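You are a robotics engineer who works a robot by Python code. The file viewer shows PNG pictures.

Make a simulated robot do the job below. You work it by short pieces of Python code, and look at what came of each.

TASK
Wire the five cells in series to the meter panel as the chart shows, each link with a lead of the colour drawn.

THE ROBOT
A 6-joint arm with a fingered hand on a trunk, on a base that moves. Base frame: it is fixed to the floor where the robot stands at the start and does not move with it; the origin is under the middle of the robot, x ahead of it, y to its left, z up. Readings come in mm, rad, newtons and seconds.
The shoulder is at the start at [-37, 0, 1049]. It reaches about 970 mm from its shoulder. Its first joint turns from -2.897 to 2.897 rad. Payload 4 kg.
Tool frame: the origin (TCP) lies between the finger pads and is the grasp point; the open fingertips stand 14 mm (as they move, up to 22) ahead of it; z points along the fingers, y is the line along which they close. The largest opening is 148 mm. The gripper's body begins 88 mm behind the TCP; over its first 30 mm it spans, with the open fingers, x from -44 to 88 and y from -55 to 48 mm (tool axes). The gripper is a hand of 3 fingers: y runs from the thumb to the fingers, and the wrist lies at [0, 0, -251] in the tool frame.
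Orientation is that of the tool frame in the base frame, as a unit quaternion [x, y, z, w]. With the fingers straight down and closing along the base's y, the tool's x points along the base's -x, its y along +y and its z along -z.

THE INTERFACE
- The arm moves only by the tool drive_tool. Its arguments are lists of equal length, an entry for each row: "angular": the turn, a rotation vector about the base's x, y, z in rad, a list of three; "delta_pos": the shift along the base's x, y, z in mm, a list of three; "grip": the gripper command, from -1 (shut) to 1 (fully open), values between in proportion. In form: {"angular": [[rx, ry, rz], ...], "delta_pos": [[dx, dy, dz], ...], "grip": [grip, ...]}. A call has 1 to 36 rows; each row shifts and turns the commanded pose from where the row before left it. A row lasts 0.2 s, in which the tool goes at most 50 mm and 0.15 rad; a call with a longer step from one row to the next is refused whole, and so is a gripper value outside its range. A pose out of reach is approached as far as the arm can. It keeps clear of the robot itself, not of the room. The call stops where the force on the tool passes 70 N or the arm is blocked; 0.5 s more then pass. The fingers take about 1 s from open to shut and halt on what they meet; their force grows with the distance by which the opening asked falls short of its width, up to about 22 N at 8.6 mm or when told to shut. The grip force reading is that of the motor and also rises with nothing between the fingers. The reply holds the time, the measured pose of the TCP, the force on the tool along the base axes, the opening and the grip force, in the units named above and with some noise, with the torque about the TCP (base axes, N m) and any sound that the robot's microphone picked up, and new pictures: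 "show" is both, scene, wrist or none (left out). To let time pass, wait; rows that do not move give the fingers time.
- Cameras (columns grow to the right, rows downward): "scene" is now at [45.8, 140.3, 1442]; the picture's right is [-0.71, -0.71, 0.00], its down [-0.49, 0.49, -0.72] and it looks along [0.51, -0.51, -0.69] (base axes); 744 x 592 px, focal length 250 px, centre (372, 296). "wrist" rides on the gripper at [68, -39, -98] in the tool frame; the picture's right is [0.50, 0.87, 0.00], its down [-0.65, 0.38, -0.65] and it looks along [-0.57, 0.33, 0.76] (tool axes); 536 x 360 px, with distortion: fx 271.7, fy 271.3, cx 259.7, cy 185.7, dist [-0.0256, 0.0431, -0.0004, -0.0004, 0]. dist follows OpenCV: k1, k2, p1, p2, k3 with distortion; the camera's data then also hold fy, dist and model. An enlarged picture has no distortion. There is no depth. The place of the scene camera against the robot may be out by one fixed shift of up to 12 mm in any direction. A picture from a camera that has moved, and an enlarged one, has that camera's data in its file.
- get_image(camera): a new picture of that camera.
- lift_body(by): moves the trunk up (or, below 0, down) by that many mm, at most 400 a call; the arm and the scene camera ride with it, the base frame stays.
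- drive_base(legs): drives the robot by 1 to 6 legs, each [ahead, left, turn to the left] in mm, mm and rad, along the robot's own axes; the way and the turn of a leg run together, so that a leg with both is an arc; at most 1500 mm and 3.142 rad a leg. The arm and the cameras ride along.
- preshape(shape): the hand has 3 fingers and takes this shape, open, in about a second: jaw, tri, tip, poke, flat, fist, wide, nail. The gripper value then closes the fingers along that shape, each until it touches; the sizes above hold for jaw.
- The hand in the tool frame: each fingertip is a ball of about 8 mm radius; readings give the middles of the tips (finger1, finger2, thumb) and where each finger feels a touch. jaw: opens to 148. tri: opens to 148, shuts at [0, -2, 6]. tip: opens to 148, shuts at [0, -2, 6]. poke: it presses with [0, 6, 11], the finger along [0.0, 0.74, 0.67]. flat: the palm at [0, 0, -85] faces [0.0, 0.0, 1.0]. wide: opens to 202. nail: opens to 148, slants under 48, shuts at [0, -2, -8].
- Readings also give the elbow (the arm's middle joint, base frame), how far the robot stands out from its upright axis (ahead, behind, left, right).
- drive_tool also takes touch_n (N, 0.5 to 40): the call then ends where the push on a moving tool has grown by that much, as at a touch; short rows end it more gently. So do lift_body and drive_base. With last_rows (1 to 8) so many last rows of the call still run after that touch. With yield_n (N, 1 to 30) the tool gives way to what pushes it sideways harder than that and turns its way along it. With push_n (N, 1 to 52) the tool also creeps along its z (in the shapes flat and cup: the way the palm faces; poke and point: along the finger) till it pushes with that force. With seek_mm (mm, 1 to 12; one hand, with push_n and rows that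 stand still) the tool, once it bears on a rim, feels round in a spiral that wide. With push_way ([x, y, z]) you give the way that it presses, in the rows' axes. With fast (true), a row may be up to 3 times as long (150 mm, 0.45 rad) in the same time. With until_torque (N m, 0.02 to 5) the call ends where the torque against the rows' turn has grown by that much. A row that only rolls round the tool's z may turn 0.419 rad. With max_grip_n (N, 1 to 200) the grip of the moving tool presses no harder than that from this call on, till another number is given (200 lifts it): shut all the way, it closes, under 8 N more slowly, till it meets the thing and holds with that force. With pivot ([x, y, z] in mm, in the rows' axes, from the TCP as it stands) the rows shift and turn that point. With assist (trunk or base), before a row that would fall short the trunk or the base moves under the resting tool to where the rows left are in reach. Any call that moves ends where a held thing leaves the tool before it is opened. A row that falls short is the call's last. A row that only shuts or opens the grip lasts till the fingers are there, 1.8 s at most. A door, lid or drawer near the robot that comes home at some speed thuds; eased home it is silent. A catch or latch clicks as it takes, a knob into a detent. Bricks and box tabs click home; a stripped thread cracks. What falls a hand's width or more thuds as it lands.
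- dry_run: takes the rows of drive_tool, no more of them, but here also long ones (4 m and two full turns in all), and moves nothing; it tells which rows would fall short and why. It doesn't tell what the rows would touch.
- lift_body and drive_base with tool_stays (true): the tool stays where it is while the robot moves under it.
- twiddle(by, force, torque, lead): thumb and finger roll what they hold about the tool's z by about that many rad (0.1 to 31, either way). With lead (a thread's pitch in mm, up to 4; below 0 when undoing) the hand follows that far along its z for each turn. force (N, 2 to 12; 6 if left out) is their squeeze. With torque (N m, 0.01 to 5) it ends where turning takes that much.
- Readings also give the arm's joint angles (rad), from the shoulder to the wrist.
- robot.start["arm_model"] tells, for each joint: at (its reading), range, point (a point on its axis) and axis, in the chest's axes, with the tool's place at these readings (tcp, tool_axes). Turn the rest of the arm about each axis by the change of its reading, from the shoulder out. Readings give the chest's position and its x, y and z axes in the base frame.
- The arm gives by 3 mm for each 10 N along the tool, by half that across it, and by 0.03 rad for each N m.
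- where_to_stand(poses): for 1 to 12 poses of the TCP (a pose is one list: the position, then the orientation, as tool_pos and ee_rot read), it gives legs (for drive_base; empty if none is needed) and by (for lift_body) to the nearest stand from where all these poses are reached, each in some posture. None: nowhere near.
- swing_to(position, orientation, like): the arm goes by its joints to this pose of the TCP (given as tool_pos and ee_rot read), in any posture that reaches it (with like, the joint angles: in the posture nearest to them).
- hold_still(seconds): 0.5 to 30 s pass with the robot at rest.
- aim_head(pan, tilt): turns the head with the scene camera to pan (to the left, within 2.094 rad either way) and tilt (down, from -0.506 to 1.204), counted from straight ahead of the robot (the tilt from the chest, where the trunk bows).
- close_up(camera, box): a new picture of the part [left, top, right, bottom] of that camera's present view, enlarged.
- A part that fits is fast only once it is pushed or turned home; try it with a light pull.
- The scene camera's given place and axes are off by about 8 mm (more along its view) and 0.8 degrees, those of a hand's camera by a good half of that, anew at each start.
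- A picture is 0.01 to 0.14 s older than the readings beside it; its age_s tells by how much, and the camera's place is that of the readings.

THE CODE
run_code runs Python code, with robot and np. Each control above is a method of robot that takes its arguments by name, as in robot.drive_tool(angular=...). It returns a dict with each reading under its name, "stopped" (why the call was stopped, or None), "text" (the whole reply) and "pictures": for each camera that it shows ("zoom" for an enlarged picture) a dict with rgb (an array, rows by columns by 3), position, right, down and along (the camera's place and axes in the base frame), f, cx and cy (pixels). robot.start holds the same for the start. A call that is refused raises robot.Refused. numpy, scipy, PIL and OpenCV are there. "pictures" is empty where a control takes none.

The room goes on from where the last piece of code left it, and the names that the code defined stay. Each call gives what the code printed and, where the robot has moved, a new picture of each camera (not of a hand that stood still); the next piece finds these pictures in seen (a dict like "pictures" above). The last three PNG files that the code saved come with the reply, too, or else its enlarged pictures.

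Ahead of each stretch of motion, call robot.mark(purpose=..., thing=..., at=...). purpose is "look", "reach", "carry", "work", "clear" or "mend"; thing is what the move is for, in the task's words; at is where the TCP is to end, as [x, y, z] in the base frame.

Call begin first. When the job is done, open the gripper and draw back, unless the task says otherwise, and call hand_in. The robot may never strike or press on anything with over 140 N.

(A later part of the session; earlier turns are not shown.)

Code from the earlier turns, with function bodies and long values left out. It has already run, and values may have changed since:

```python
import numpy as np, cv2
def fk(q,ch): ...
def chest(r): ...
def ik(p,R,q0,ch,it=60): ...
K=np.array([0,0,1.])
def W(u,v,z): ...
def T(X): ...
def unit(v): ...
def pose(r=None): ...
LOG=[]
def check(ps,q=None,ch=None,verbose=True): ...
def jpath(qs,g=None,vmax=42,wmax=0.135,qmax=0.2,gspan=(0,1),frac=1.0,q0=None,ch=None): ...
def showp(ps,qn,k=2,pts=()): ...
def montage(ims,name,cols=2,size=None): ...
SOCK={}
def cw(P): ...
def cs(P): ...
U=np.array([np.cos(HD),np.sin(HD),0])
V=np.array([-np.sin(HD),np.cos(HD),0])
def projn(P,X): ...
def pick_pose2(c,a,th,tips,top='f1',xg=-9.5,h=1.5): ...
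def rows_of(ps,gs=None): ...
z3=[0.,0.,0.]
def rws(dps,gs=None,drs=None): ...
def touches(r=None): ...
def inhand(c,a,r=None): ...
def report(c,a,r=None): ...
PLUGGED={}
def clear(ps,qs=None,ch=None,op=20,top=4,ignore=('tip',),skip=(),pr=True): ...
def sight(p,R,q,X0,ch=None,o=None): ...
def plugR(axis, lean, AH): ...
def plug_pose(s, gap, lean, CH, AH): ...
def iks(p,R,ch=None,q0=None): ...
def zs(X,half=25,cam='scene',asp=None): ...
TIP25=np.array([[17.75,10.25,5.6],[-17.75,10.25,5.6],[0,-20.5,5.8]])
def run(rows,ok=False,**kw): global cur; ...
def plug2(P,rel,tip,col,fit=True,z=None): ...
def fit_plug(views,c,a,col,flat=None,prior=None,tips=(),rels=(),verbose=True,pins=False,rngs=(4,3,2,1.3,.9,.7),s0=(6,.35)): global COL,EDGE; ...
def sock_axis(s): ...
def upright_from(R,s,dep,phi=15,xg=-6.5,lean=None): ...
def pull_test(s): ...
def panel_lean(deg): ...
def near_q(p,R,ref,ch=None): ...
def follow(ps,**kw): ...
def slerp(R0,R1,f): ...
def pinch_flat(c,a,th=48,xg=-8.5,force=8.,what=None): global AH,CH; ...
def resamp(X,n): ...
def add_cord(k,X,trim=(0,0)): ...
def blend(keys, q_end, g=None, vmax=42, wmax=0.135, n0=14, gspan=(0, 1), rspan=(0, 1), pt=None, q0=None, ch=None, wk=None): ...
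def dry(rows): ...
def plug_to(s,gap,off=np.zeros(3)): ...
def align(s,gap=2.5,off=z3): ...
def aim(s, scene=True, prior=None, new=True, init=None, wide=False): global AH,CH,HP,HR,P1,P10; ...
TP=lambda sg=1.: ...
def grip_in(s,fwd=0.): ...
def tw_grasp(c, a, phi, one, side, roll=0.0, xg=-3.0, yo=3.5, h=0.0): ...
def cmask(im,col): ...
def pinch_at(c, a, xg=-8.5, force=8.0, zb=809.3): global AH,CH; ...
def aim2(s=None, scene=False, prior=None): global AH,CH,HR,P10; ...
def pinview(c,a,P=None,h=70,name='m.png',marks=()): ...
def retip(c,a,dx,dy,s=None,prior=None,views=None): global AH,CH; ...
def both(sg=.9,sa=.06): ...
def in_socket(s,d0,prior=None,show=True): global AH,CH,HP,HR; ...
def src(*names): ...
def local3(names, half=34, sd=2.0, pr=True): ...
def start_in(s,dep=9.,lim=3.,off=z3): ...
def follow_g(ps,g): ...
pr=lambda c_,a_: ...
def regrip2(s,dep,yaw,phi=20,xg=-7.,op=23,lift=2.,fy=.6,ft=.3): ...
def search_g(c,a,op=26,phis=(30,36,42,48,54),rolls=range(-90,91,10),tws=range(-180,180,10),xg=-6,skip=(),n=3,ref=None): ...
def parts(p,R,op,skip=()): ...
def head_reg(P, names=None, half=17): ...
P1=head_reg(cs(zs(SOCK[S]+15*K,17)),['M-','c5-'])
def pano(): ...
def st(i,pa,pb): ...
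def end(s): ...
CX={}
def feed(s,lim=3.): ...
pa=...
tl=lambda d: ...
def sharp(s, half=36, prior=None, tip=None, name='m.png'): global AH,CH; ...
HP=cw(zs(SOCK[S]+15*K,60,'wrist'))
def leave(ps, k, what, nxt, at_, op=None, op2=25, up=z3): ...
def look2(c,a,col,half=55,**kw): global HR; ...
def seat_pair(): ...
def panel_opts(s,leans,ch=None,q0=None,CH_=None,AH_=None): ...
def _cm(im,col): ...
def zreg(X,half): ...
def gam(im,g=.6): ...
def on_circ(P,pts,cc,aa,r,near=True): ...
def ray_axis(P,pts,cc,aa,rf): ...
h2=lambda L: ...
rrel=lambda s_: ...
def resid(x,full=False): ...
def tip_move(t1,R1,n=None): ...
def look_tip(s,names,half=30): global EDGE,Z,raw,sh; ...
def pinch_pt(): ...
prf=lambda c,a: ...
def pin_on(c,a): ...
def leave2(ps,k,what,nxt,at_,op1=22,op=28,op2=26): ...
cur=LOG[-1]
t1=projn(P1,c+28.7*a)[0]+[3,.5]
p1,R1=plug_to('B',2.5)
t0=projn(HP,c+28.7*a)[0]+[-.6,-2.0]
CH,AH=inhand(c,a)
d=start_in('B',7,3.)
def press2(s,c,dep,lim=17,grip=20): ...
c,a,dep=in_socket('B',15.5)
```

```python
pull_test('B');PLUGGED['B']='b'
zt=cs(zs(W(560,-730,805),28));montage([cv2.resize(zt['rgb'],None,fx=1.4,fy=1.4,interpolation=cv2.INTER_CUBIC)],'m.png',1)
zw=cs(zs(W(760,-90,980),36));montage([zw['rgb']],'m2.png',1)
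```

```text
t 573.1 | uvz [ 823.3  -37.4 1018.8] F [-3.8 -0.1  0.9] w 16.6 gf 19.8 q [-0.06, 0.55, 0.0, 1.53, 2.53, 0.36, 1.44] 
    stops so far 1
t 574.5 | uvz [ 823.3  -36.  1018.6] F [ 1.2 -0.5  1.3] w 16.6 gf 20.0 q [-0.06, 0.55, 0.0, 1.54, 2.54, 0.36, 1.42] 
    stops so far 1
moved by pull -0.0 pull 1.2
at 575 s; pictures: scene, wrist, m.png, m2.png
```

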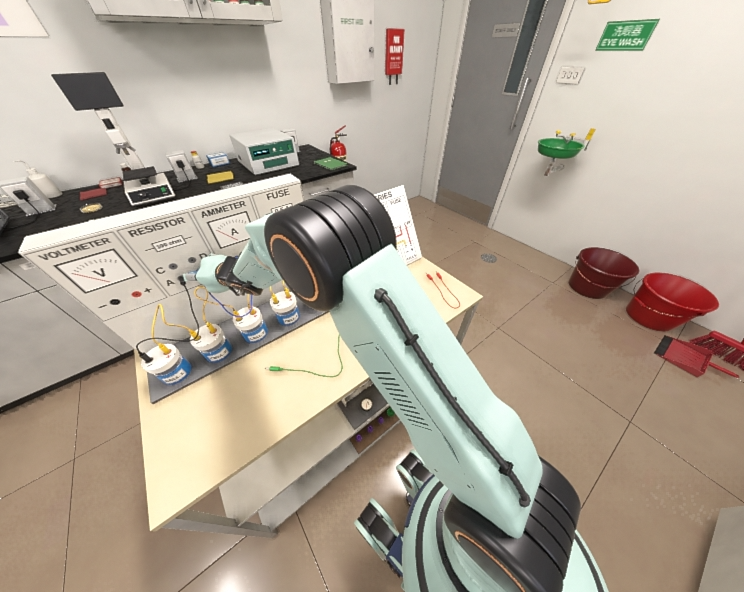

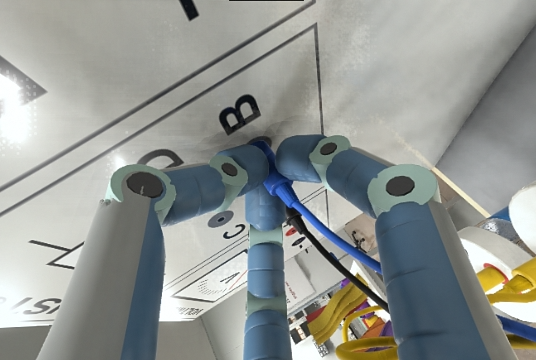

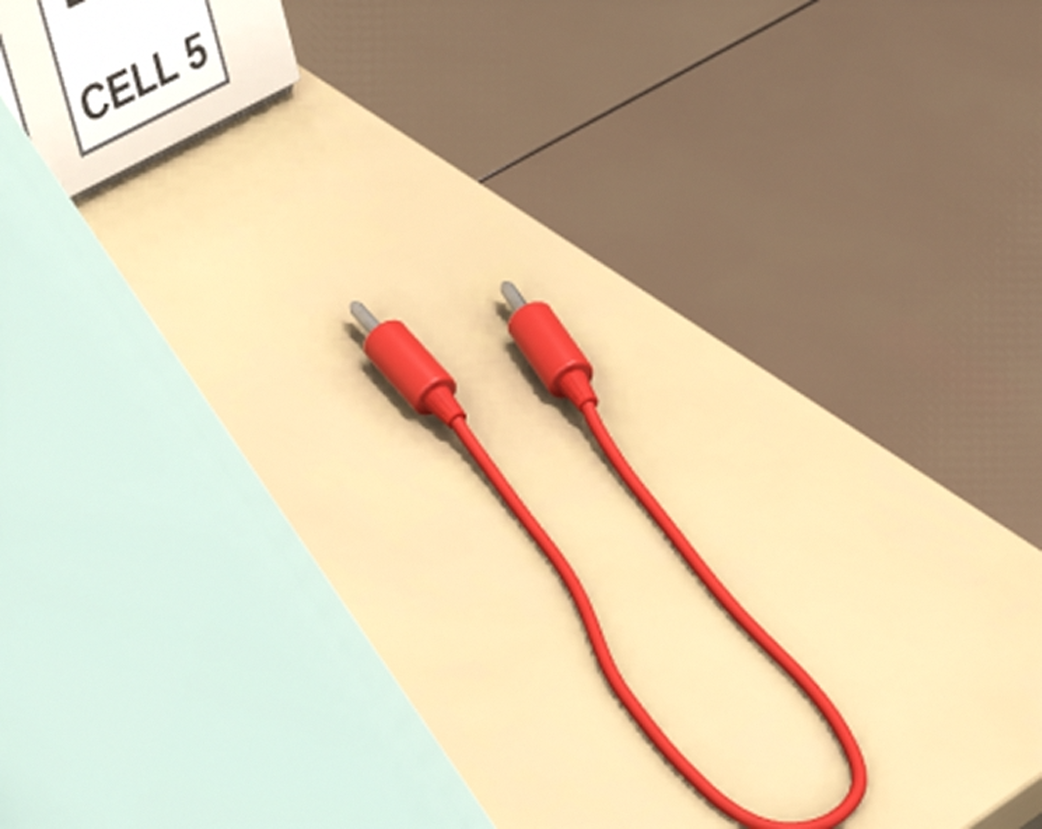

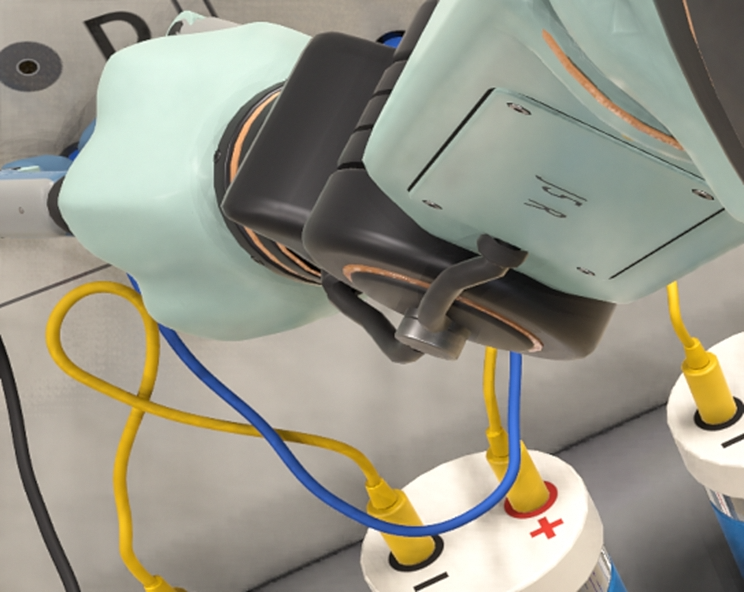

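```python
RL=plug2(zt,np.array([459,420])/1.4,np.array([355,302])/1.4,'r');RR=plug2(zt,np.array([590,405])/1.4,np.array([506,282])/1.4,'r')
for (c_,a_) in(RL,RR):
    p,R=pick_pose2(c_,a_,48,TIP25,'th',xg=-8.5);print([np.round(q,2).tolist() for q in iks(p,R)],parts(p,R,25))
CHn=np.array([-.2,1.35,9.76]);AHn=unit([0,-.67,.74])
def opts2(s,leans,CH_,AH_,ph2=24):
    for l in leans:
        p1,R1=plug_pose(s,-5,panel_lean(l),CH_,AH_);p2,R2=upright_from(R1,s,15,ph2,-7)
        for q in iks(p1,R1):
            ps_=[(p1+(p2-p1)*f,slerp(R1,R2,f)) for f in np.linspace(0,1,9)];qs=check(ps_,q,verbose=False);e=ik(p2,R2,qs[-1],chest(cur))[1]
            print(s,l,np.round(q,2).tolist(),'->',np.round(qs[-1][4:],2).tolist(),'err %.3f min q6 %.2f'%(e,np.abs(qs[:,5]).min()),'sight',sight(p1,R1,q,SOCK[s],None)[0])
        print('    ',clear([(p1,R1)],[q],op=12,pr=False,top=4,skip=(s,)),clear([(p2,R2)],[qs[-1]],op=22,pr=False,top=4,skip=(s,)))
opts2('OUT',(-45,-20,0,20,45,70),CHn,AHn)
```

```text
plug [ 595.3 -722.3  806.5] az -14 len 53
plug [ 577.6 -757.3  806.5] az -22 len 53
[[1.01, 0.84, 0.0, 1.56, 1.81, 0.58, 0.95], [1.01, 0.84, 0.0, 1.56, -1.33, -0.58, -2.19]] {'tip': (-0.6, 'table'), 'fin': (4.7, 'table'), 'palm': (48.5, 'table'), 'cam': (101.2, 'table'), 'wrist': (64.4, 'table')}
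[[1.03, 0.85, 0.0, 1.56, 1.91, 0.51, 0.95], [1.03, 0.85, 0.0, 1.56, -1.23, -0.51, -2.19]] {'tip': (-0.6, 'table'), 'fin': (4.7, 'table'), 'palm': (48.5, 'table'), 'cam': (101.3, 'table'), 'wrist': (64.4, 'table')}
OUT -45 [0.43, 0.6, 0.0, 1.38, 1.5, 0.78, 2.18] -> [2.25, 0.69, 1.5] err 0.000 min q6 0.68 sight -1
OUT -45 [0.43, 0.6, 0.0, 1.38, -1.64, -0.78, -0.97] -> [-0.89, -0.69, -1.65] err 0.000 min q6 0.68 sight -1
     [('cord r1', (-7, 'fin', 0)), ('chart', (-1, 'cam', 0)), ('panel', (6, 'tip', 0)), ('plug IN', (14, 'fin', 0))] [('panel', (2, 'tip', 0)), ('cord r1', (7, 'fin', 0)), ('plug IN', (14, 'fin', 0)), ('chart', (17, 'cam', 0))]
OUT -20 [0.32, 0.51, 0.0, 1.41, 1.12, 0.46, 2.25] -> [2.41, 0.45, 0.99] err 0.000 min q6 0.37 sight -3
OUT -20 [0.32, 0.51, 0.0, 1.41, -2.02, -0.46, -0.9] -> [-0.73, -0.45, -2.16] err 0.000 min q6 0.37 sight -3
     [('cord r1', (-5, 'fin', 0)), ('panel', (6, 'tip', 0)), ('plug IN', (10, 'fin', 0)), ('chart', (16, 'cam', 0))] [('cord r1', (-2, 'fin', 0)), ('panel', (2, 'tip', 0)), ('plug IN', (13, 'fin', 0)), ('chart', (34, 'cam', 0))]
OUT 0 [0.21, 0.47, 0.0, 1.43, 0.36, 0.24, 2.77] -> [2.86, 0.34, 0.27] err 0.000 min q6 0.09 sight 2
OUT 0 [0.21, 0.47, 0.0, 1.43, -2.78, -0.24, -0.37] -> [-0.28, -0.34, -2.88] err 0.000 min q6 0.09 sight 2
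     [('cord r1', (5, 'fin', 0)), ('panel', (6, 'tip', 0)), ('plug IN', (11, 'fin', 0)), ('chart', (41, 'cam', 0))] [('cord r1', (-11, 'fin', 0)), ('panel', (3, 'tip', 0)), ('plug IN', (6, 'fin', 0)), ('chart', (53, 'cam', 0))]
OUT 20 [0.1, 0.48, 0.0, 1.45, 2.2, -0.3, 0.69] -> [0.32, -0.38, 2.54] err 0.000 min q6 0.20 sight -15
OUT 20 [0.1, 0.48, 0.0, 1.45, -0.95, 0.3, -2.45] -> [-2.82, 0.38, -0.6] err 0.000 min q6 0.20 sight -15
     [('panel', (6, 'tip', 0)), ('cord r1', (14, 'fin', 0)), ('plug IN', (16, 'fin', 0)), ('cord y4', (61, 'fin', 0))] [('cord r1', (0, 'fin', 0)), ('panel', (3, 'tip', 0)), ('plug IN', (4, 'fin', 0)), ('cord y4', (45, 'fin', 0))]
OUT 45 [-0.01, 0.54, 0.0, 1.46, 1.59, -0.62, 1.01] -> [0.65, -0.59, 1.87] err 0.000 min q6 0.55 sight -46
OUT 45 [-0.01, 0.54, 0.0, 1.46, -1.56, 0.62, -2.13] -> [-2.49, 0.59, -1.27] err 0.000 min q6 0.55 sight -46
     [('panel', (6, 'tip', 0)), ('plug IN', (20, 'tip', 0)), ('cord r1', (24, 'fin', 0)), ('cord y4', (44, 'fin', 0))] [('panel', (3, 'tip', 0)), ('plug IN', (10, 'fin', 0)), ('cord r1', (11, 'fin', 0)), ('cord y4', (38, 'fin', 0))]
OUT 70 [-0.08, 0.65, 0.0, 1.45, 1.29, -0.94, 0.99] -> [0.69, -0.84, 1.47] err 0.000 min q6 0.84 sight -33
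OUT 70 [-0.08, 0.65, 0.0, 1.45, -1.85, 0.94, -2.15] -> [-2.46, 0.84, -1.67] err 0.000 min q6 0.84 sight -33
     [('panel', (6, 'tip', 0)), ('plug IN', (25, 'tip', 0)), ('cord r1', (31, 'tip', 0)), ('cord y3', (32, 'palm', 0))] [('panel', (3, 'tip', 0)), ('plug IN', (17, 'tip', 0)), ('cord r1', (23, 'fin', 0)), ('cord y4', (31, 'fin', 0))]
at 575 s; pictures: none, as the robot has not moved
```

```python
cur=LOG[-1];COL='r';S='OUT'
CX['b']=resamp(np.array([W(808,-33,1014),W(770,-38,1007),W(740,-50,978),W(715,-70,948),W(700,-95,937),W(715,-120,950),W(750,-132,990),W(785,-134,1011),W(808,-134,1014)]),26);add_cord('b',CX['b'])
c,a=RL;pg,Rg=pick_pose2(c,a,48,TIP25,'th',xg=-8.5);ph=pg+26*K;qh=near_q(ph,Rg,[1.01,.8,0,1.58,1.81,.58,.95])
rows,ps,qn=blend([W(803,-46,1036),W(772,-75,1072),W(705,-240,1110),W(635,-510,1060),W(598,-690,915)],qh,rspan=(.08,.85),n0=30,vmax=44)
showp(ps,qn,2);clear(ps[1:],qn[1:],op=28,top=7,skip=('B',));dry(rows)
for i in range(6): print(i,T(ps[i][0]).round(),clear([ps[i]],[qn[i]],op=28,top=4,skip=('B',),pr=False))
```

```text
0 [ 823.  -36. 1019.] z [ 0.85  0.38 -0.37] q [-0.07  0.55  0.    1.54  2.54  0.36  1.42]
2 [ 790.  -55. 1051.] z [ 0.85  0.36 -0.37] q [-0.05  0.41  0.    1.68  2.54  0.36  1.42]
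4 [ 748. -117. 1089.] z [ 0.87  0.32 -0.37] q [0.04 0.24 0.   1.85 2.46 0.39 1.38]
6 [ 719. -195. 1106.] z [ 0.9   0.23 -0.38] q [0.18 0.13 0.   1.95 2.36 0.41 1.33]
8 [ 694. -276. 1108.] z [ 0.91  0.14 -0.39] q [0.33 0.08 0.   2.02 2.26 0.44 1.28]
10 [ 671. -358. 1098.] z [ 0.9   0.04 -0.43] q [0.48 0.08 0.   2.05 2.16 0.47 1.23]
12 [ 651. -438. 1081.] z [ 0.89 -0.05 -0.46] q [0.63 0.12 0.   2.03 2.06 0.49 1.18]
14 [ 633. -518. 1057.] z [ 0.86 -0.13 -0.5 ] q [0.77 0.21 0.   1.98 1.96 0.52 1.13]
16 [ 618. -591. 1016.] z [ 0.82 -0.16 -0.55] q [0.88 0.34 0.   1.88 1.85 0.55 1.08]
18 [ 606. -653.  961.] z [ 0.78 -0.17 -0.6 ] q [0.96 0.51 0.   1.76 1.76 0.58 1.03]
20 [ 595. -702.  893.] z [ 0.75 -0.19 -0.64] q [1.01 0.68 0.   1.64 1.75 0.58 1.03]
22 [ 590. -721.  845.] z [ 0.73 -0.18 -0.66] q [1.02 0.79 0.   1.57 1.75 0.58 1.03]
clear [('panel', (6, 'tip', 0)), ('cord b', (6, 'tip', 0)), ('plug A', (20, 'tip', 0)), ('cord y2', (20, 'fin', 0)), ('cord k', (26, 'tip', 0)), ('table', (30, 'fin', 21)), ('cord y3', (32, 'cam', 0))]
dry: every row is in reach
0 [ 823.  -36. 1019.] [('panel', (-5, 'tip', 0)), ('cord b', (10, 'cam', 0)), ('plug A', (12, 'tip', 0)), ('cord y2', (15, 'fin', 0))]
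1 [ 812.  -41. 1027.] [('panel', (6, 'tip', 0)), ('cord b', (6, 'tip', 0)), ('plug A', (20, 'tip', 0)), ('cord y2', (20, 'fin', 0))]
2 [ 790.  -55. 1051.] [('cord b', (18, 'tip', 0)), ('panel', (29, 'tip', 0)), ('cord y2', (30, 'fin', 0)), ('cord y3', (50, 'fin', 0))]
3 [ 767.  -82. 1075.] [('cord b', (50, 'fin', 0)), ('panel', (52, 'tip', 0)), ('cord y2', (53, 'tip', 0)), ('plug M-', (64, 'tip', 0))]
4 [ 748. -117. 1089.] [('cord b', (56, 'tip', 0)), ('cord y3', (70, 'tip', 0)), ('panel', (71, 'tip', 0)), ('plug M-', (71, 'tip', 0))]
5 [ 733. -156. 1099.] [('cord b', (77, 'tip', 0)), ('cord y3', (85, 'tip', 0)), ('panel', (86, 'tip', 0)), ('plug M-', (92, 'tip', 0))]
at 575 s; pictures: scene, wrist
```

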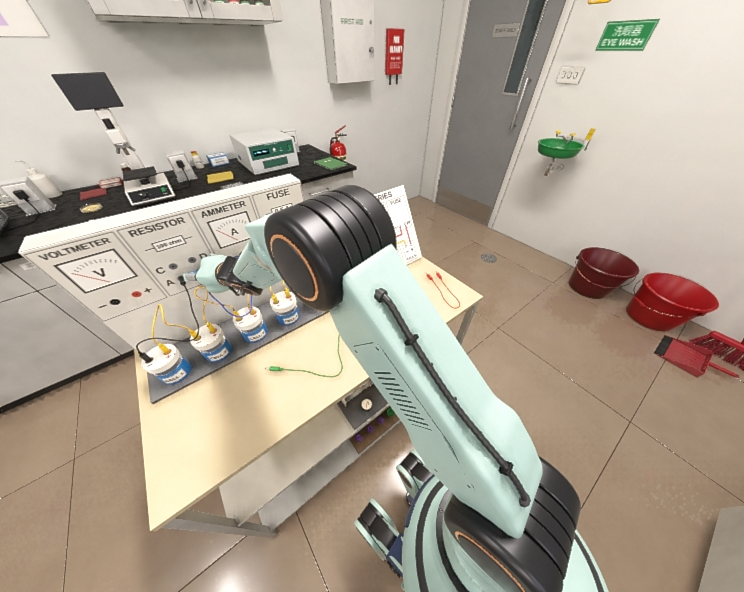

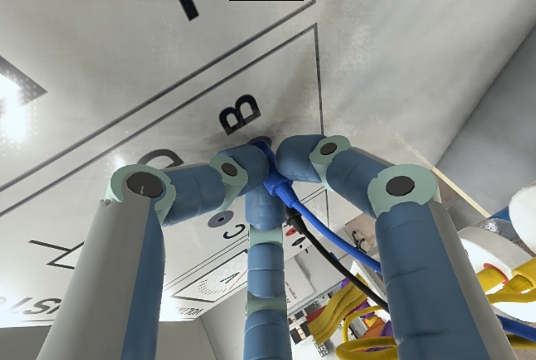

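```python
leave2(ps,3,'blue plug in socket B','second red lead, first plug',pg,op1=20,op=28,op2=25)
c,a,Pw=look2(*RL,'r')
pa=pano();montage([P['rgb'] for P in pa[:2]],'m2.png',2)
```

```text
t 575.2 | uvz [ 821.9  -36.6 1019. ] F [ 1.5 -1.2  1.8] w 19.5 gf 0.0 q [-0.06, 0.55, 0.0, 1.54, 2.54, 0.36, 1.42] 
    stops so far 1
   tipsW [array([ 821.8,  -38.6, 1002.2]), array([ 823.2,  -22.7, 1023.2]), array([ 831. ,  -43.7, 1024.8])] touchW [array([ 822.7,  -36.5, 1008.6]), array([ 822.8,  -27.6, 1019.8]), array([ 830.2,  -38.2, 1019.7])]
Traceback (most recent call last):
  File "code376", line 1, in <module>
    leave2(ps,3,'blue plug in socket B','second red lead, first plug',pg,op1=20,op=28,op2=25)
    ~~~~~~^^^^^^^^^^^^^^^^^^^^^^^^^^^^^^^^^^^^^^^^^^^^^^^^^^^^^^^^^^^^^^^^^^^^^^^^^^^^^^^^^^^
  File "code361", line 4, in leave2
    if sum(t is not None for t in cur.get('touch',[]))>=2: raise Halt('still touching')
                                                           ^^^^^^^^^^^^^^^^^^^^^^^^^^^^
Halt: still touching
at 575 s; pictures: scene, wrist
```

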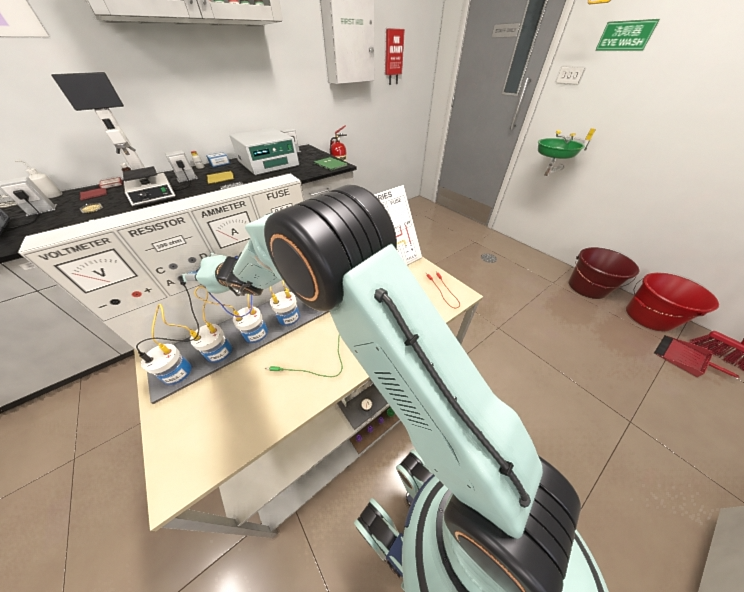

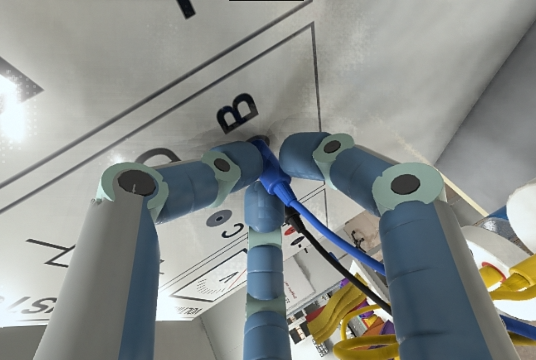

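```python
leave2(ps,3,'blue plug in socket B','second red lead, first plug',pg,op1=27,op=27,op2=23.5)
c,a,Pw=look2(*RL,'r')
pa=pano();montage([P['rgb'] for P in pa[:2]],'m2.png',2)
```

```text
t 576.1 | uvz [ 821.8  -35.6 1017.1] F [ 0.3 -0.3  0.5] w 26.0 gf 0.1 q [-0.06, 0.55, 0.0, 1.54, 2.54, 0.36, 1.42] 
    stops so far 1
   tipsW [array([820.6, -39.2, 997.5]), array([ 821.8,  -17. , 1023. ]), array([ 834.6,  -45.6, 1025.5])] touchW [None, None, array([ 843.1,  -39.3, 1026.2])]
t 577.2 | uvz [ 762.7  -81.7 1077.5] F [0.2 0.  0.4] w 25.9 gf 0.0 q [-0.02, 0.3, 0.0, 1.78, 2.53, 0.37, 1.39] 
    stops so far 1
t 581.4 | uvz [ 594.9 -722.5  842.8] F [ 0.3  0.  -0.4] w 23.4 gf 0.0 q [1.01, 0.8, 0.0, 1.55, 1.72, 0.58, 1.05] 
    stops so far 1
fit c [ 593.8 -721.8  806.5] a [ 0.97  -0.245 -0.   ] n [45] cost 1.2 tipsd 0.66 pins 
hand vs reading [-0.   0.7  0.2] az -14
at 581 s; pictures: scene, wrist, m.png, m2.png
```

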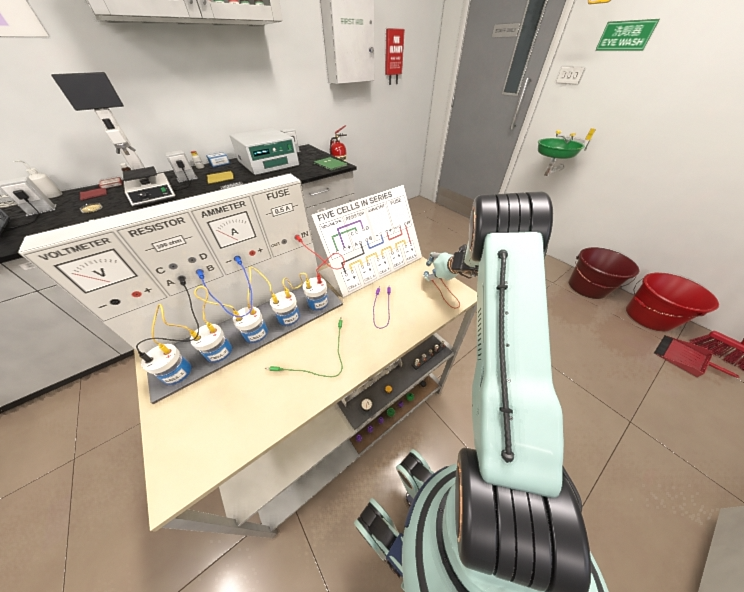

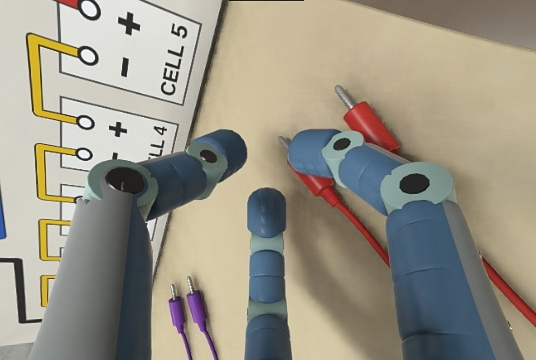

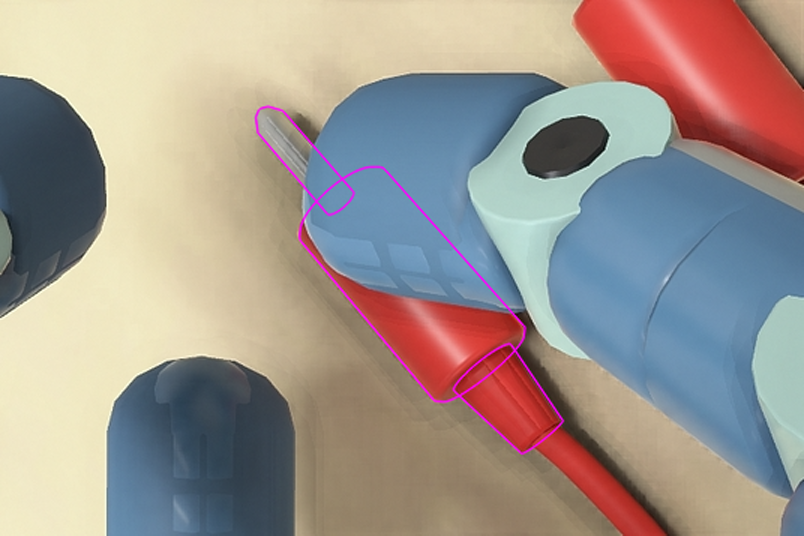

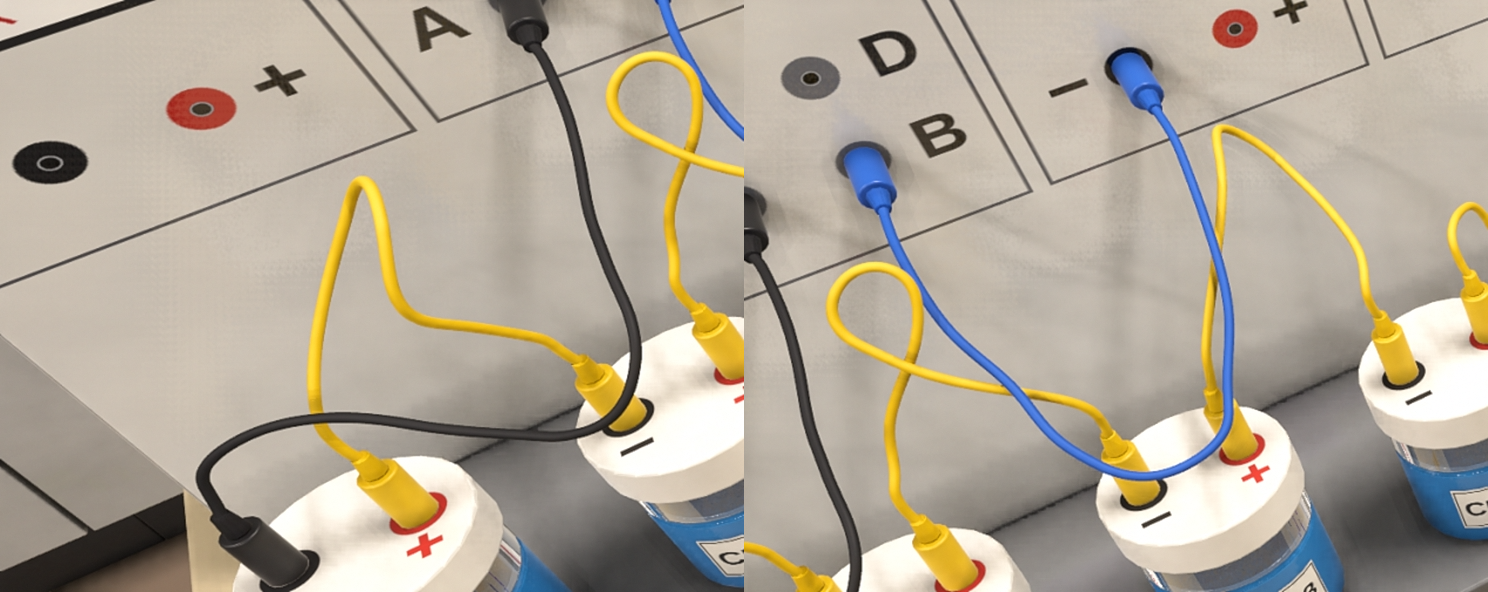

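```python
side=np.cross(K,a);pinch_flat(c+.4*side,a,th=49);seat_pair();print(cur['fingertips'],cur['touch'])
c,a=aim(None,scene=False,prior=both())
```

```text
t 583.5 | uvz [ 585.  -718.5  818. ] F [-0.8  0.9  5. ] w 23.5 gf 0.0 q [1.01, 0.84, 0.0, 1.59, 1.87, 0.6, 0.9] 
    stops so far 1
   tipsW [array([ 579.8, -734.3,  809. ]), array([ 587.1, -701.5,  808.4]), array([ 601.8, -723.1,  829.3])] touchW [array([ 578.6, -737. ,  799.4]), array([ 588.4, -698.8,  799.4]), None]
t 584.7 | uvz [ 585.8 -720.3  814.4] F [-0.8  0.5  0.8] w 16.9 gf 8.3 q [1.01, 0.85, 0.0, 1.58, 1.87, 0.6, 0.9] 
    stops so far 1
   tipsW [array([ 583.3, -731.6,  809.6]), array([ 588.5, -709.6,  808. ]), array([ 594.4, -722.1,  820.8])] touchW [array([ 583.7, -727.1,  808.5]), array([ 588.4, -713.7,  807.2]), array([ 593.3, -722.7,  813.1])]
pair spacing 22.7
t 585.4 | uvz [ 584.2 -720.3  812.9] F [-0.4 -0.2  4. ] w 17.3 gf 7.9 q [1.01, 0.85, 0.0, 1.58, 1.88, 0.6, 0.89] 
    stops so far 1
   tipsW [array([ 582.3, -731.8,  808.1]), array([ 588.2, -709.6,  807.2]), array([ 592.8, -722.1,  819.3])] touchW [array([ 584.1, -727.5,  806.3]), array([ 586.6, -713.5,  806. ]), array([ 592.6, -723.5,  811.3])]
pair spacing 23.0
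[[11.6, 3.0, 3.9], [-11.4, 3.5, 4.7], [-0.4, -10.6, 2.5]] [[7.0, 3.9, 5.6], [-7.2, 4.8, 5.0], [1.0, -4.6, 7.8]]
fit c [ 595.5 -722.   806.8] a [ 0.968 -0.251 -0.013] n [30] cost 3.8 tipsd 1.04 pins [(-0.0, 3.0)]
in hand c [ 0.14 -1.1  12.48] a [ 0.   -0.64  0.77] phi 40.0 az -90
    touch x -8.5 r 6.9 ang -85
    touch x -9.5 r 7.3 ang 88
    touch x -1.3 r 5.8 ang -8
at 585 s; pictures: scene, wrist, m.png
```

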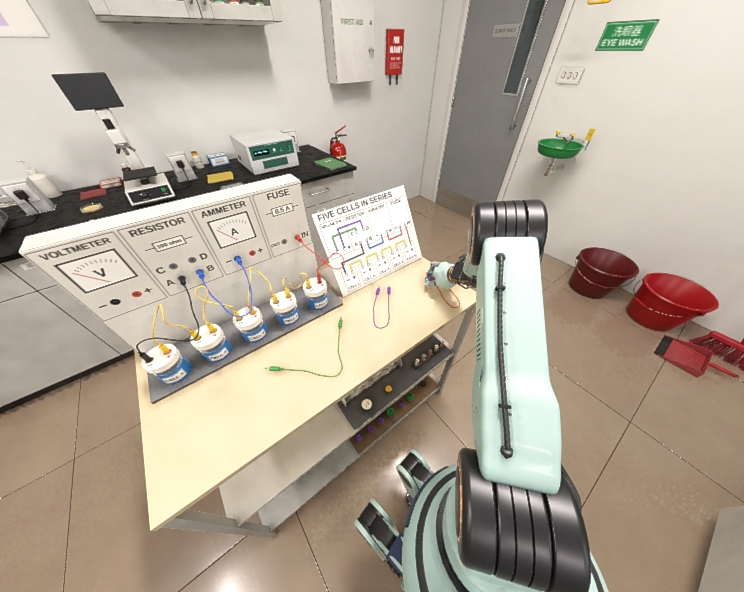

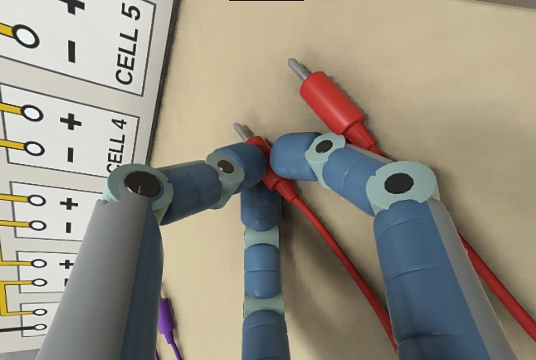

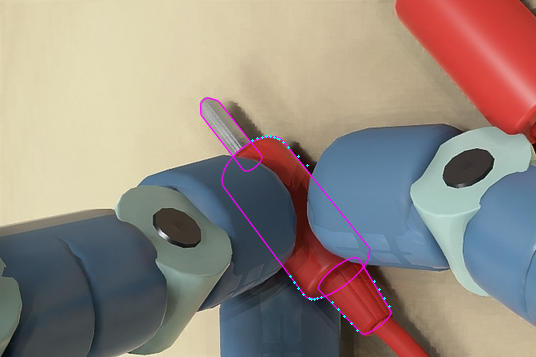

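```python
robot.mark(purpose='carry',thing='second red lead, first plug, to the fuse OUT socket',at=[float(x) for x in plug_pose('OUT',10,panel_lean(45),CH,AH)[0]])
cur=LOG[-1];p0,R0=pose();follow([(p0+h_*K,R0) for h_ in(0,4,13,22,27)]);touches();print(cur['fingertips'],cur['touch'])
c,a=aim(None,scene=False,prior=both())
def perp():
    # how far the plug's axis lies outside the line between the two finger tips
    f=np.array(cur['fingertips']);m=(f[0]+f[1])/2;n=np.cross(AH,[1,0,0]);n*=np.sign(n[1]);print('spacing %.1f, axis beyond the pair by %.1f'%(np.linalg.norm(f[0]-f[1]),(CH-m)@unit(n)))
perp()
```

```text
t 586.6 | uvz [ 585.6 -719.3  839.2] F [ 0.3 -0.1 -0.5] w 16.7 gf 7.8 q [1.02, 0.8, 0.0, 1.59, 1.82, 0.59, 0.96] 
    stops so far 1
   tipsW [array([ 583.1, -730.6,  833.1]), array([ 589.1, -707.5,  833.7]), array([ 593.9, -721.6,  844.4])] touchW [array([ 584.7, -724.6,  831.8]), array([ 587.5, -713.5,  832.6]), array([ 593.2, -721.9,  838.2])]
[[11.6, 4.3, 4.3], [-12.3, 3.9, 4.0], [0.2, -9.6, 3.1]] [[5.4, 5.3, 5.2], [-6.1, 4.7, 4.6], [0.6, -4.5, 6.8]]
fit c [ 596.7 -722.   829.7] a [ 0.969 -0.242 -0.038] n [35] cost 3.2 tipsd 0.96 pins [(0.1, 4.3)]
in hand c [-0.17 -0.08 13.06] a [-0.   -0.62  0.78] phi 38.5 az -90
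    touch x -9.5 r 5.6 ang -83
    touch x -9.6 r 6.2 ang 75
    touch x -2.1 r 7.4 ang -6
spacing 23.9, axis beyond the pair by 2.3
at 587 s; pictures: scene, wrist, m.png
```

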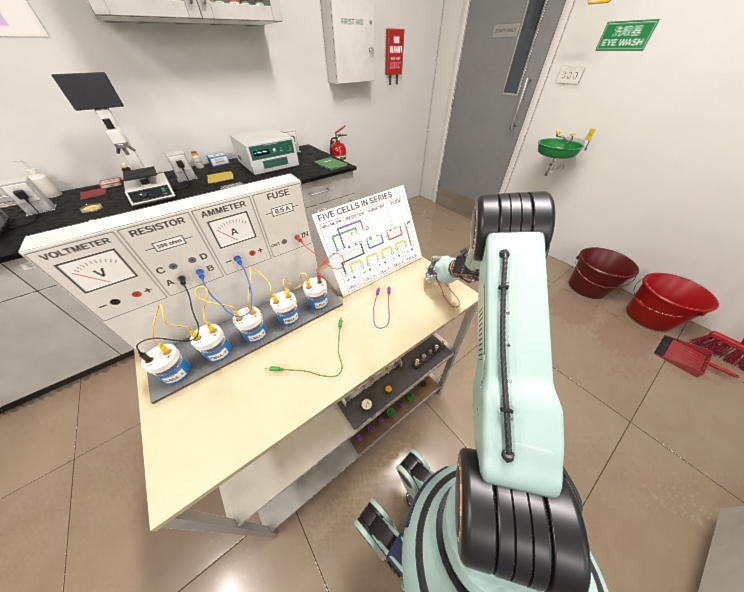

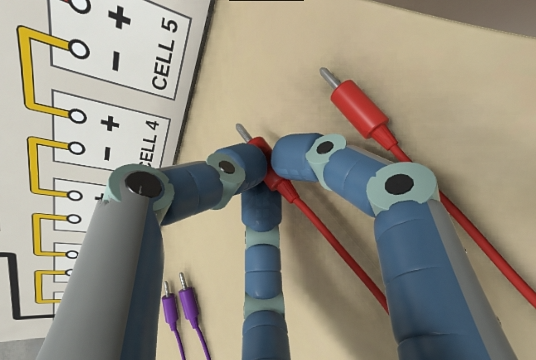

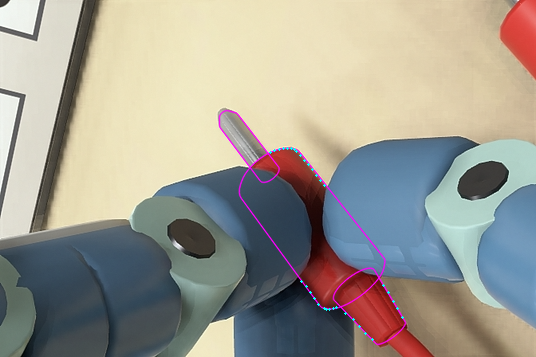

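```python
def heldR(az,el,lean):
    az,el,ln=np.radians([az,el,lean]);h=np.cos(az)*U+np.sin(az)*V;ax=np.cos(el)*h+np.sin(el)*K;up=-np.sin(el)*h+np.cos(el)*K;left=np.cross(K,h)
    return plugR(ax,np.cos(ln)*up+np.sin(ln)*left,AH)
def wblend(keys,q_end,pt=None,vmax=42,wmax=.135,per=4,g=None):
    # keys: (point, wrist angles); the riding point and the wrist angles follow smooth curves through them together
    from scipy.interpolate import PchipInterpolator
    ch=chest(cur);q=np.array(cur['joint angles'],float);pt=np.zeros(3) if pt is None else pt
    p0,R0=fk(q,ch)[:2];p1,R1=fk(q_end,ch)[:2]
    Pk=np.array([T(p0+R0@pt)]+[T(k[0]) for k in keys]+[T(p1+R1@pt)]);Wk=np.array([q[4:]]+[k[1] for k in keys]+[q_end[4:]])
    c=np.r_[0,np.cumsum(np.maximum(np.linalg.norm(np.diff(Pk,axis=0),axis=1)/vmax,np.abs(np.diff(Wk,axis=0)).max(1)/.17))];f=PchipInterpolator(c,np.c_[Pk,Wk]);qs=[]
    for s in np.linspace(0,c[-1],per*(len(keys)+1)+1)[1:-1]:
        y=f(s);q[4:]=y[3:];X=W(*y[:3])
        for _ in range(40):
            pp_,RR,pts,axs=fk(q,ch);x=pp_+RR@pt;e=X-x
            if np.linalg.norm(e)<.05: break
            J=np.array([np.cross(axs[i],x-pts[i]) for i in(0,1,3)]).T;dq=np.linalg.lstsq(J,e,rcond=1e-4)[0];q[[0,1,3]]+=dq*min(1,.2/np.abs(dq).max())
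        qs.append(q.copy())
    return jpath(qs+[q_end],g,vmax,wmax)
def lean_of(R):
    a_=R@AH;l=-unit(R[:,2]-(R[:,2]@a_)*a_);up=unit(K-(K@a_)*a_);return np.degrees(np.arctan2(l@np.cross(up,a_),l@up))
def showh(ps,qn,k=3):
    for i in list(range(0,len(ps)-1,k))+[len(ps)-1]:
        p,R=ps[i];a_=R@AH;print(i,T(p+R@CH).round(),'az %.0f el %.0f lean %.0f'%(np.degrees(np.arctan2(a_@V,a_@U)),np.degrees(np.arcsin(a_[2])),lean_of(R)),np.round(qn[i],2).tolist())
for X,o in[(W(600,-705,1000),(-25,15,25)),(W(612,-670,1170),(-30,35,50)),(W(615,-480,1205),(-30,35,50)),(W(615,-275,1205),(-30,33,50)),(W(690,-268,1130),(-15,15,48))]:
    R=heldR(*o);print(T(X),[np.round(q,2).tolist() for q in iks(X-R@CH,R)])
```

```text
[ 600. -705. 1000.] [[0.85, 0.44, 0.0, 1.94, -0.06, -0.58, 2.88]]
[ 612. -670. 1170.] [[0.61, 0.33, 0.0, 1.91, 0.68, -1.01, 2.11], [0.61, 0.33, 0.0, 1.91, -2.46, 1.01, -1.03]]
[ 615. -480. 1205.] [[0.18, 0.15, 0.0, 2.03, 1.06, -1.24, 1.81], [0.18, 0.15, 0.0, 2.03, -2.08, 1.24, -1.33]]
[ 615. -275. 1205.] [[-0.31, 0.23, 0.0, 1.89, 1.39, -1.58, 1.59], [-0.31, 0.23, 0.0, 1.89, -1.75, 1.58, -1.55]]
[ 690. -268. 1130.] [[-0.2, 0.23, 0.0, 1.86, 1.38, -1.1, 1.44], [-0.2, 0.23, 0.0, 1.86, -1.76, 1.1, -1.7]]
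at 587 s; pictures: none, as the robot has not moved
```

```python
p1,R1=plug_pose('OUT',13,panel_lean(45),CH,AH);q1=near_q(p1,R1,[0,.54,0,1.46,1.59,-.62,1.01]);print(q1.round(2).tolist())
keys=[(W(592,-720,930),[1.6,.15,1.15]),(W(590,-710,1050),[1.15,-.42,1.65]),(W(592,-670,1170),[.85,-.92,1.95]),(W(592,-490,1210),[1.05,-1.15,1.8]),(W(592,-300,1210),[1.3,-1.35,1.55]),(W(620,-275,1180),[1.38,-1.25,1.45]),(W(695,-274,1120),[1.45,-1.,1.25]),(W(768,-279,1046),[1.5,-.66,1.1])]
rows,ps,qn=wblend(keys,q1,pt=CH,vmax=40);showh(ps,qn,2);clear(ps[2:],qn[2:],op=12,top=5)
t=robot.dry_run(**{k:v[:36] for k,v in rows.items()})['text'];print(t.split('\n')[0][:300])
```

```text
[-0.01, 0.48, 0.0, 1.61, 1.36, -0.59, 1.25]
0 [ 597. -722.  830.] az -14 el -2 lean 0 [1.02, 0.8, 0.0, 1.59, 1.82, 0.59, 0.96]
2 [ 595. -721.  872.] az -17 el -6 lean 8 [0.97, 0.67, 0.0, 1.64, 1.74, 0.41, 1.02]
4 [ 592. -718.  943.] az -25 el -8 lean 21 [0.88, 0.5, 0.0, 1.7, 1.56, 0.08, 1.19]
6 [ 591. -713. 1010.] az -34 el -2 lean 32 [0.77, 0.4, 0.0, 1.76, 1.29, -0.24, 1.5]
8 [ 591. -704. 1076.] az -38 el 10 lean 40 [0.69, 0.33, 0.0, 1.82, 1.07, -0.54, 1.73]
10 [ 592. -686. 1143.] az -37 el 24 lean 46 [0.63, 0.29, 0.0, 1.89, 0.89, -0.81, 1.91]
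12 [ 593. -628. 1188.] az -34 el 32 lean 50 [0.52, 0.21, 0.0, 1.97, 0.88, -1.01, 1.93]
14 [ 592. -552. 1204.] az -32 el 33 lean 49 [0.36, 0.12, 0.0, 2.06, 0.97, -1.09, 1.86]
16 [ 592. -475. 1209.] az -28 el 32 lean 50 [0.19, 0.05, 0.0, 2.12, 1.07, -1.17, 1.79]
18 [ 592. -398. 1209.] az -24 el 31 lean 51 [-0.01, 0.02, 0.0, 2.15, 1.15, -1.26, 1.71]
20 [ 592. -321. 1210.] az -20 el 28 lean 52 [-0.2, 0.01, 0.0, 2.13, 1.26, -1.34, 1.6]
22 [ 625. -274. 1175.] az -17 el 18 lean 51 [-0.27, 0.08, 0.0, 2.02, 1.39, -1.23, 1.43]
24 [ 686. -274. 1127.] az -12 el 9 lean 52 [-0.19, 0.2, 0.0, 1.86, 1.44, -1.03, 1.27]
26 [ 742. -277. 1072.] az -5 el -0 lean 49 [-0.08, 0.31, 0.0, 1.74, 1.49, -0.76, 1.13]
28 [ 793. -280. 1022.] az -1 el -1 lean 46 [-0.02, 0.45, 0.0, 1.62, 1.42, -0.61, 1.18]
29 [ 803. -280. 1014.] az -0 el -0 lean 45 [-0.01, 0.48, 0.0, 1.61, 1.36, -0.59, 1.25]
clear [('cord r1', (24, 'tip', 27)), ('plug IN', (27, 'tip', 27)), ('panel', (29, 'tip', 27)), ('cord y4', (41, 'fin', 27)), ('plug c4+', (55, 'fin', 27))]
every row is in reach
at 587 s; pictures: scene, wrist
```

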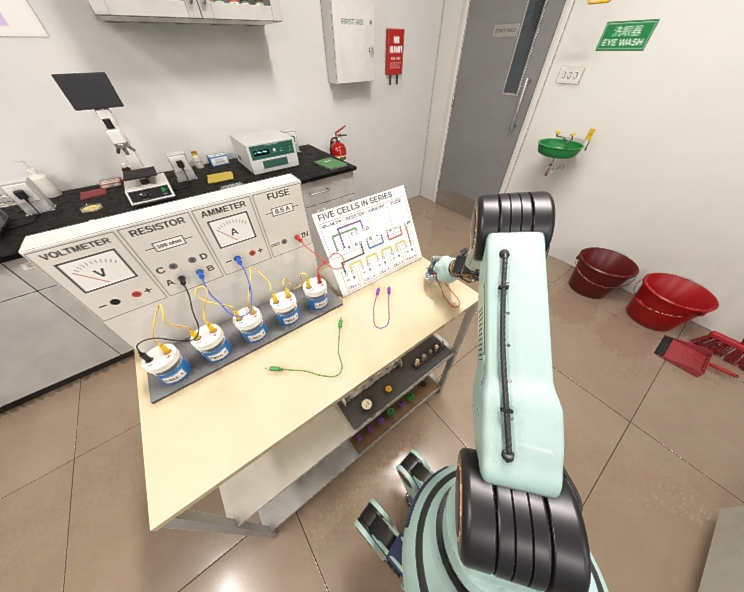

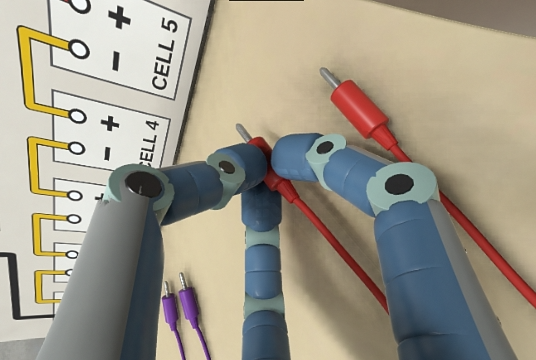

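```python
robot.mark(purpose='carry',thing='second red lead, first plug, to the fuse OUT socket',at=[float(x) for x in ps[-1][0]])
follow(ps);touches();print(cur['fingertips'],cur['touch'])
c,a=aim('OUT',scene=False,prior=both());perp()
zt=cs(zs(W(580,-240,815),30));montage([zt['rgb']],'m2.png',1)
```

```text
t 587.9 | uvz [ 582.7 -710.5  964.4] F [ 0.4 -0.5 -0.9] w 15.9 gf 8.2 q [0.86, 0.48, 0.0, 1.71, 1.74, 0.02, 1.01] 
    out of reach, approached as far as the arm can row 5 (row 5: the arm can't take that pose from this posture; short by 19.0 mm and 0.07 rad)
    stops so far 1
   tipsW [array([ 577.2, -722.3,  963.3]), array([ 586.4, -702.1,  954.5]), array([ 590.3, -712.6,  969.1])] touchW [array([ 579.6, -717.3,  960.5]), array([ 583.6, -707.9,  955.5]), array([ 588.8, -715.5,  963. ])]
[[11.6, 4.3, 4.3], [-12.3, 3.9, 4.0], [0.7, -9.0, 1.9]] [[5.4, 4.5, 4.7], [-6.0, 5.1, 5.0], [1.3, -4.1, 6.8]]
   holes []
fit c [ 591.  -719.4  955.9] a [ 0.891 -0.442 -0.101] n [35] cost 3.3 tipsd 1.08 pins [(-0.0, 4.0)]
in hand c [-0.2  -0.21 13.82] a [-0.01 -0.65  0.76] phi 40.2 az -91
    touch x -10.0 r 6.0 ang -68
    touch x -10.1 r 6.1 ang 74
    touch x -2.9 r 7.6 ang -12
tip - socket [-228.1 -452.   -61.3] tilt 27.2 hand vs reading [ 1.  -1.6  0.7]
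spacing 23.9, axis beyond the pair by 3.0
at 588 s; pictures: scene, wrist, m.png, m2.png
```

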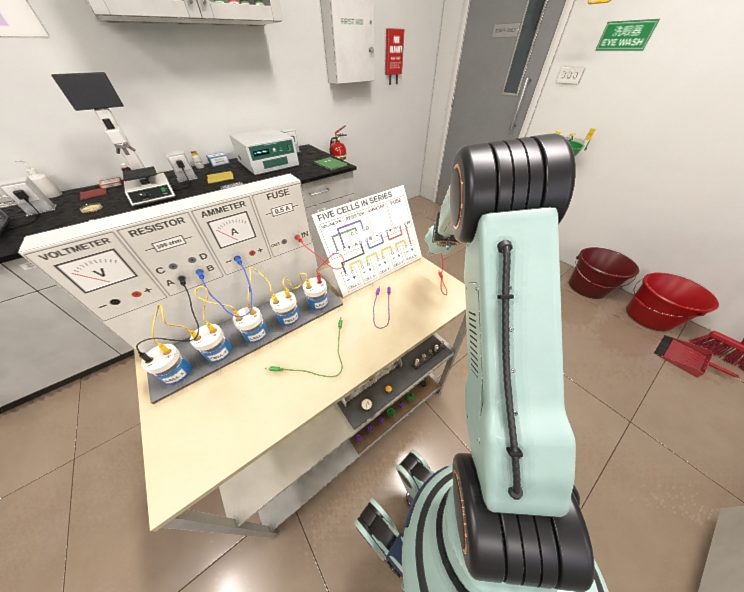

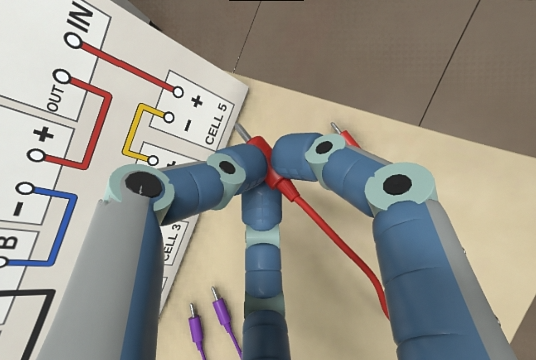

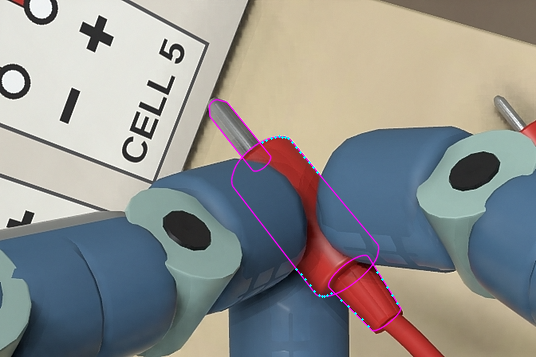

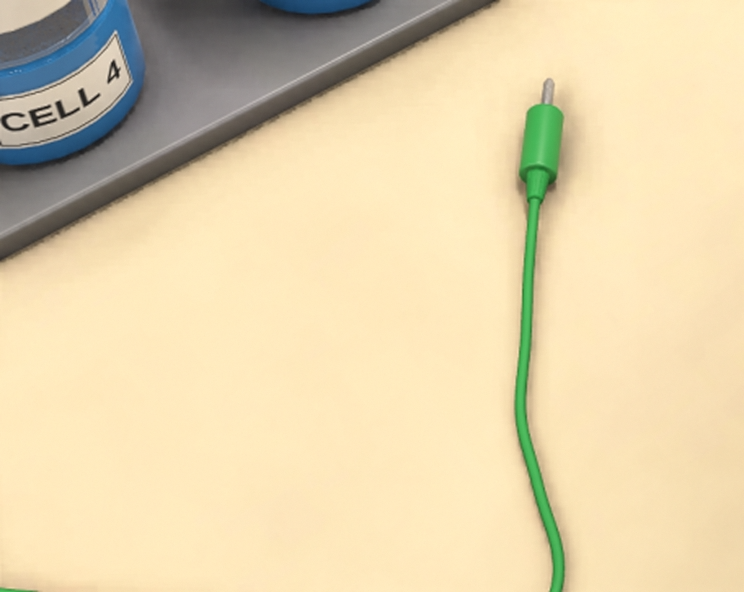

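```python
cur=LOG[-1]
p1,R1=plug_pose('OUT',13,panel_lean(45),CH,AH);q1=near_q(p1,R1,[0,.54,0,1.46,1.59,-.62,1.01])
keys=[(W(591,-716,1000),[1.66,-.22,1.1]),(W(590,-706,1075),[1.25,-.55,1.55]),(W(592,-670,1170),[.88,-.92,1.92]),(W(592,-490,1210),[1.05,-1.15,1.8]),(W(592,-300,1210),[1.3,-1.35,1.55]),(W(620,-275,1180),[1.38,-1.25,1.45]),(W(695,-274,1120),[1.45,-1.,1.25]),(W(768,-279,1046),[1.46,-.68,1.15])]
rows,ps,qn=wblend(keys,q1,pt=CH,vmax=40);showh(ps,qn,2);clear(ps[2:],qn[2:],op=12,top=5)
rr=rows_of([pose()]+ps[1:]);t=robot.dry_run(**{k:v[:36] for k,v in rr.items()})['text'];print(t.split('\n')[0][:300])
```

```text
0 [ 590. -718.  955.] az -26 el -6 lean 23 [0.86, 0.48, 0.0, 1.71, 1.74, 0.02, 1.01]
2 [ 590. -716.  992.] az -32 el -5 lean 31 [0.79, 0.42, 0.0, 1.71, 1.68, -0.19, 1.08]
4 [ 589. -709. 1052.] az -38 el 4 lean 39 [0.7, 0.36, 0.0, 1.75, 1.37, -0.46, 1.42]
6 [ 590. -696. 1114.] az -38 el 18 lean 45 [0.64, 0.31, 0.0, 1.83, 1.07, -0.71, 1.73]
8 [ 591. -662. 1174.] az -34 el 31 lean 50 [0.58, 0.26, 0.0, 1.92, 0.88, -0.94, 1.92]
10 [ 591. -590. 1198.] az -32 el 33 lean 51 [0.44, 0.16, 0.0, 2.01, 0.94, -1.05, 1.88]
12 [ 591. -514. 1209.] az -28 el 33 lean 50 [0.28, 0.07, 0.0, 2.09, 1.02, -1.12, 1.82]
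14 [ 591. -437. 1209.] az -24 el 32 lean 51 [0.09, 0.03, 0.0, 2.14, 1.11, -1.22, 1.75]
16 [ 592. -360. 1210.] az -20 el 31 lean 53 [-0.1, 0.01, 0.0, 2.15, 1.2, -1.31, 1.66]
18 [ 599. -287. 1202.] az -17 el 25 lean 52 [-0.28, 0.02, 0.0, 2.09, 1.34, -1.32, 1.51]
20 [ 655. -274. 1151.] az -13 el 14 lean 52 [-0.23, 0.14, 0.0, 1.94, 1.42, -1.14, 1.34]
22 [ 715. -275. 1101.] az -8 el 6 lean 51 [-0.14, 0.26, 0.0, 1.81, 1.45, -0.91, 1.21]
24 [ 769. -279. 1045.] az -1 el 0 lean 47 [-0.05, 0.38, 0.0, 1.68, 1.46, -0.68, 1.15]
26 [ 803. -280. 1014.] az -0 el -0 lean 45 [-0.02, 0.48, 0.0, 1.58, 1.44, -0.61, 1.18]
clear [('cord r1', (24, 'tip', 24)), ('plug IN', (28, 'tip', 24)), ('panel', (29, 'tip', 24)), ('cord y4', (42, 'fin', 24)), ('plug c4+', (56, 'fin', 24))]
every row is in reach
at 588 s; pictures: scene, wrist
```

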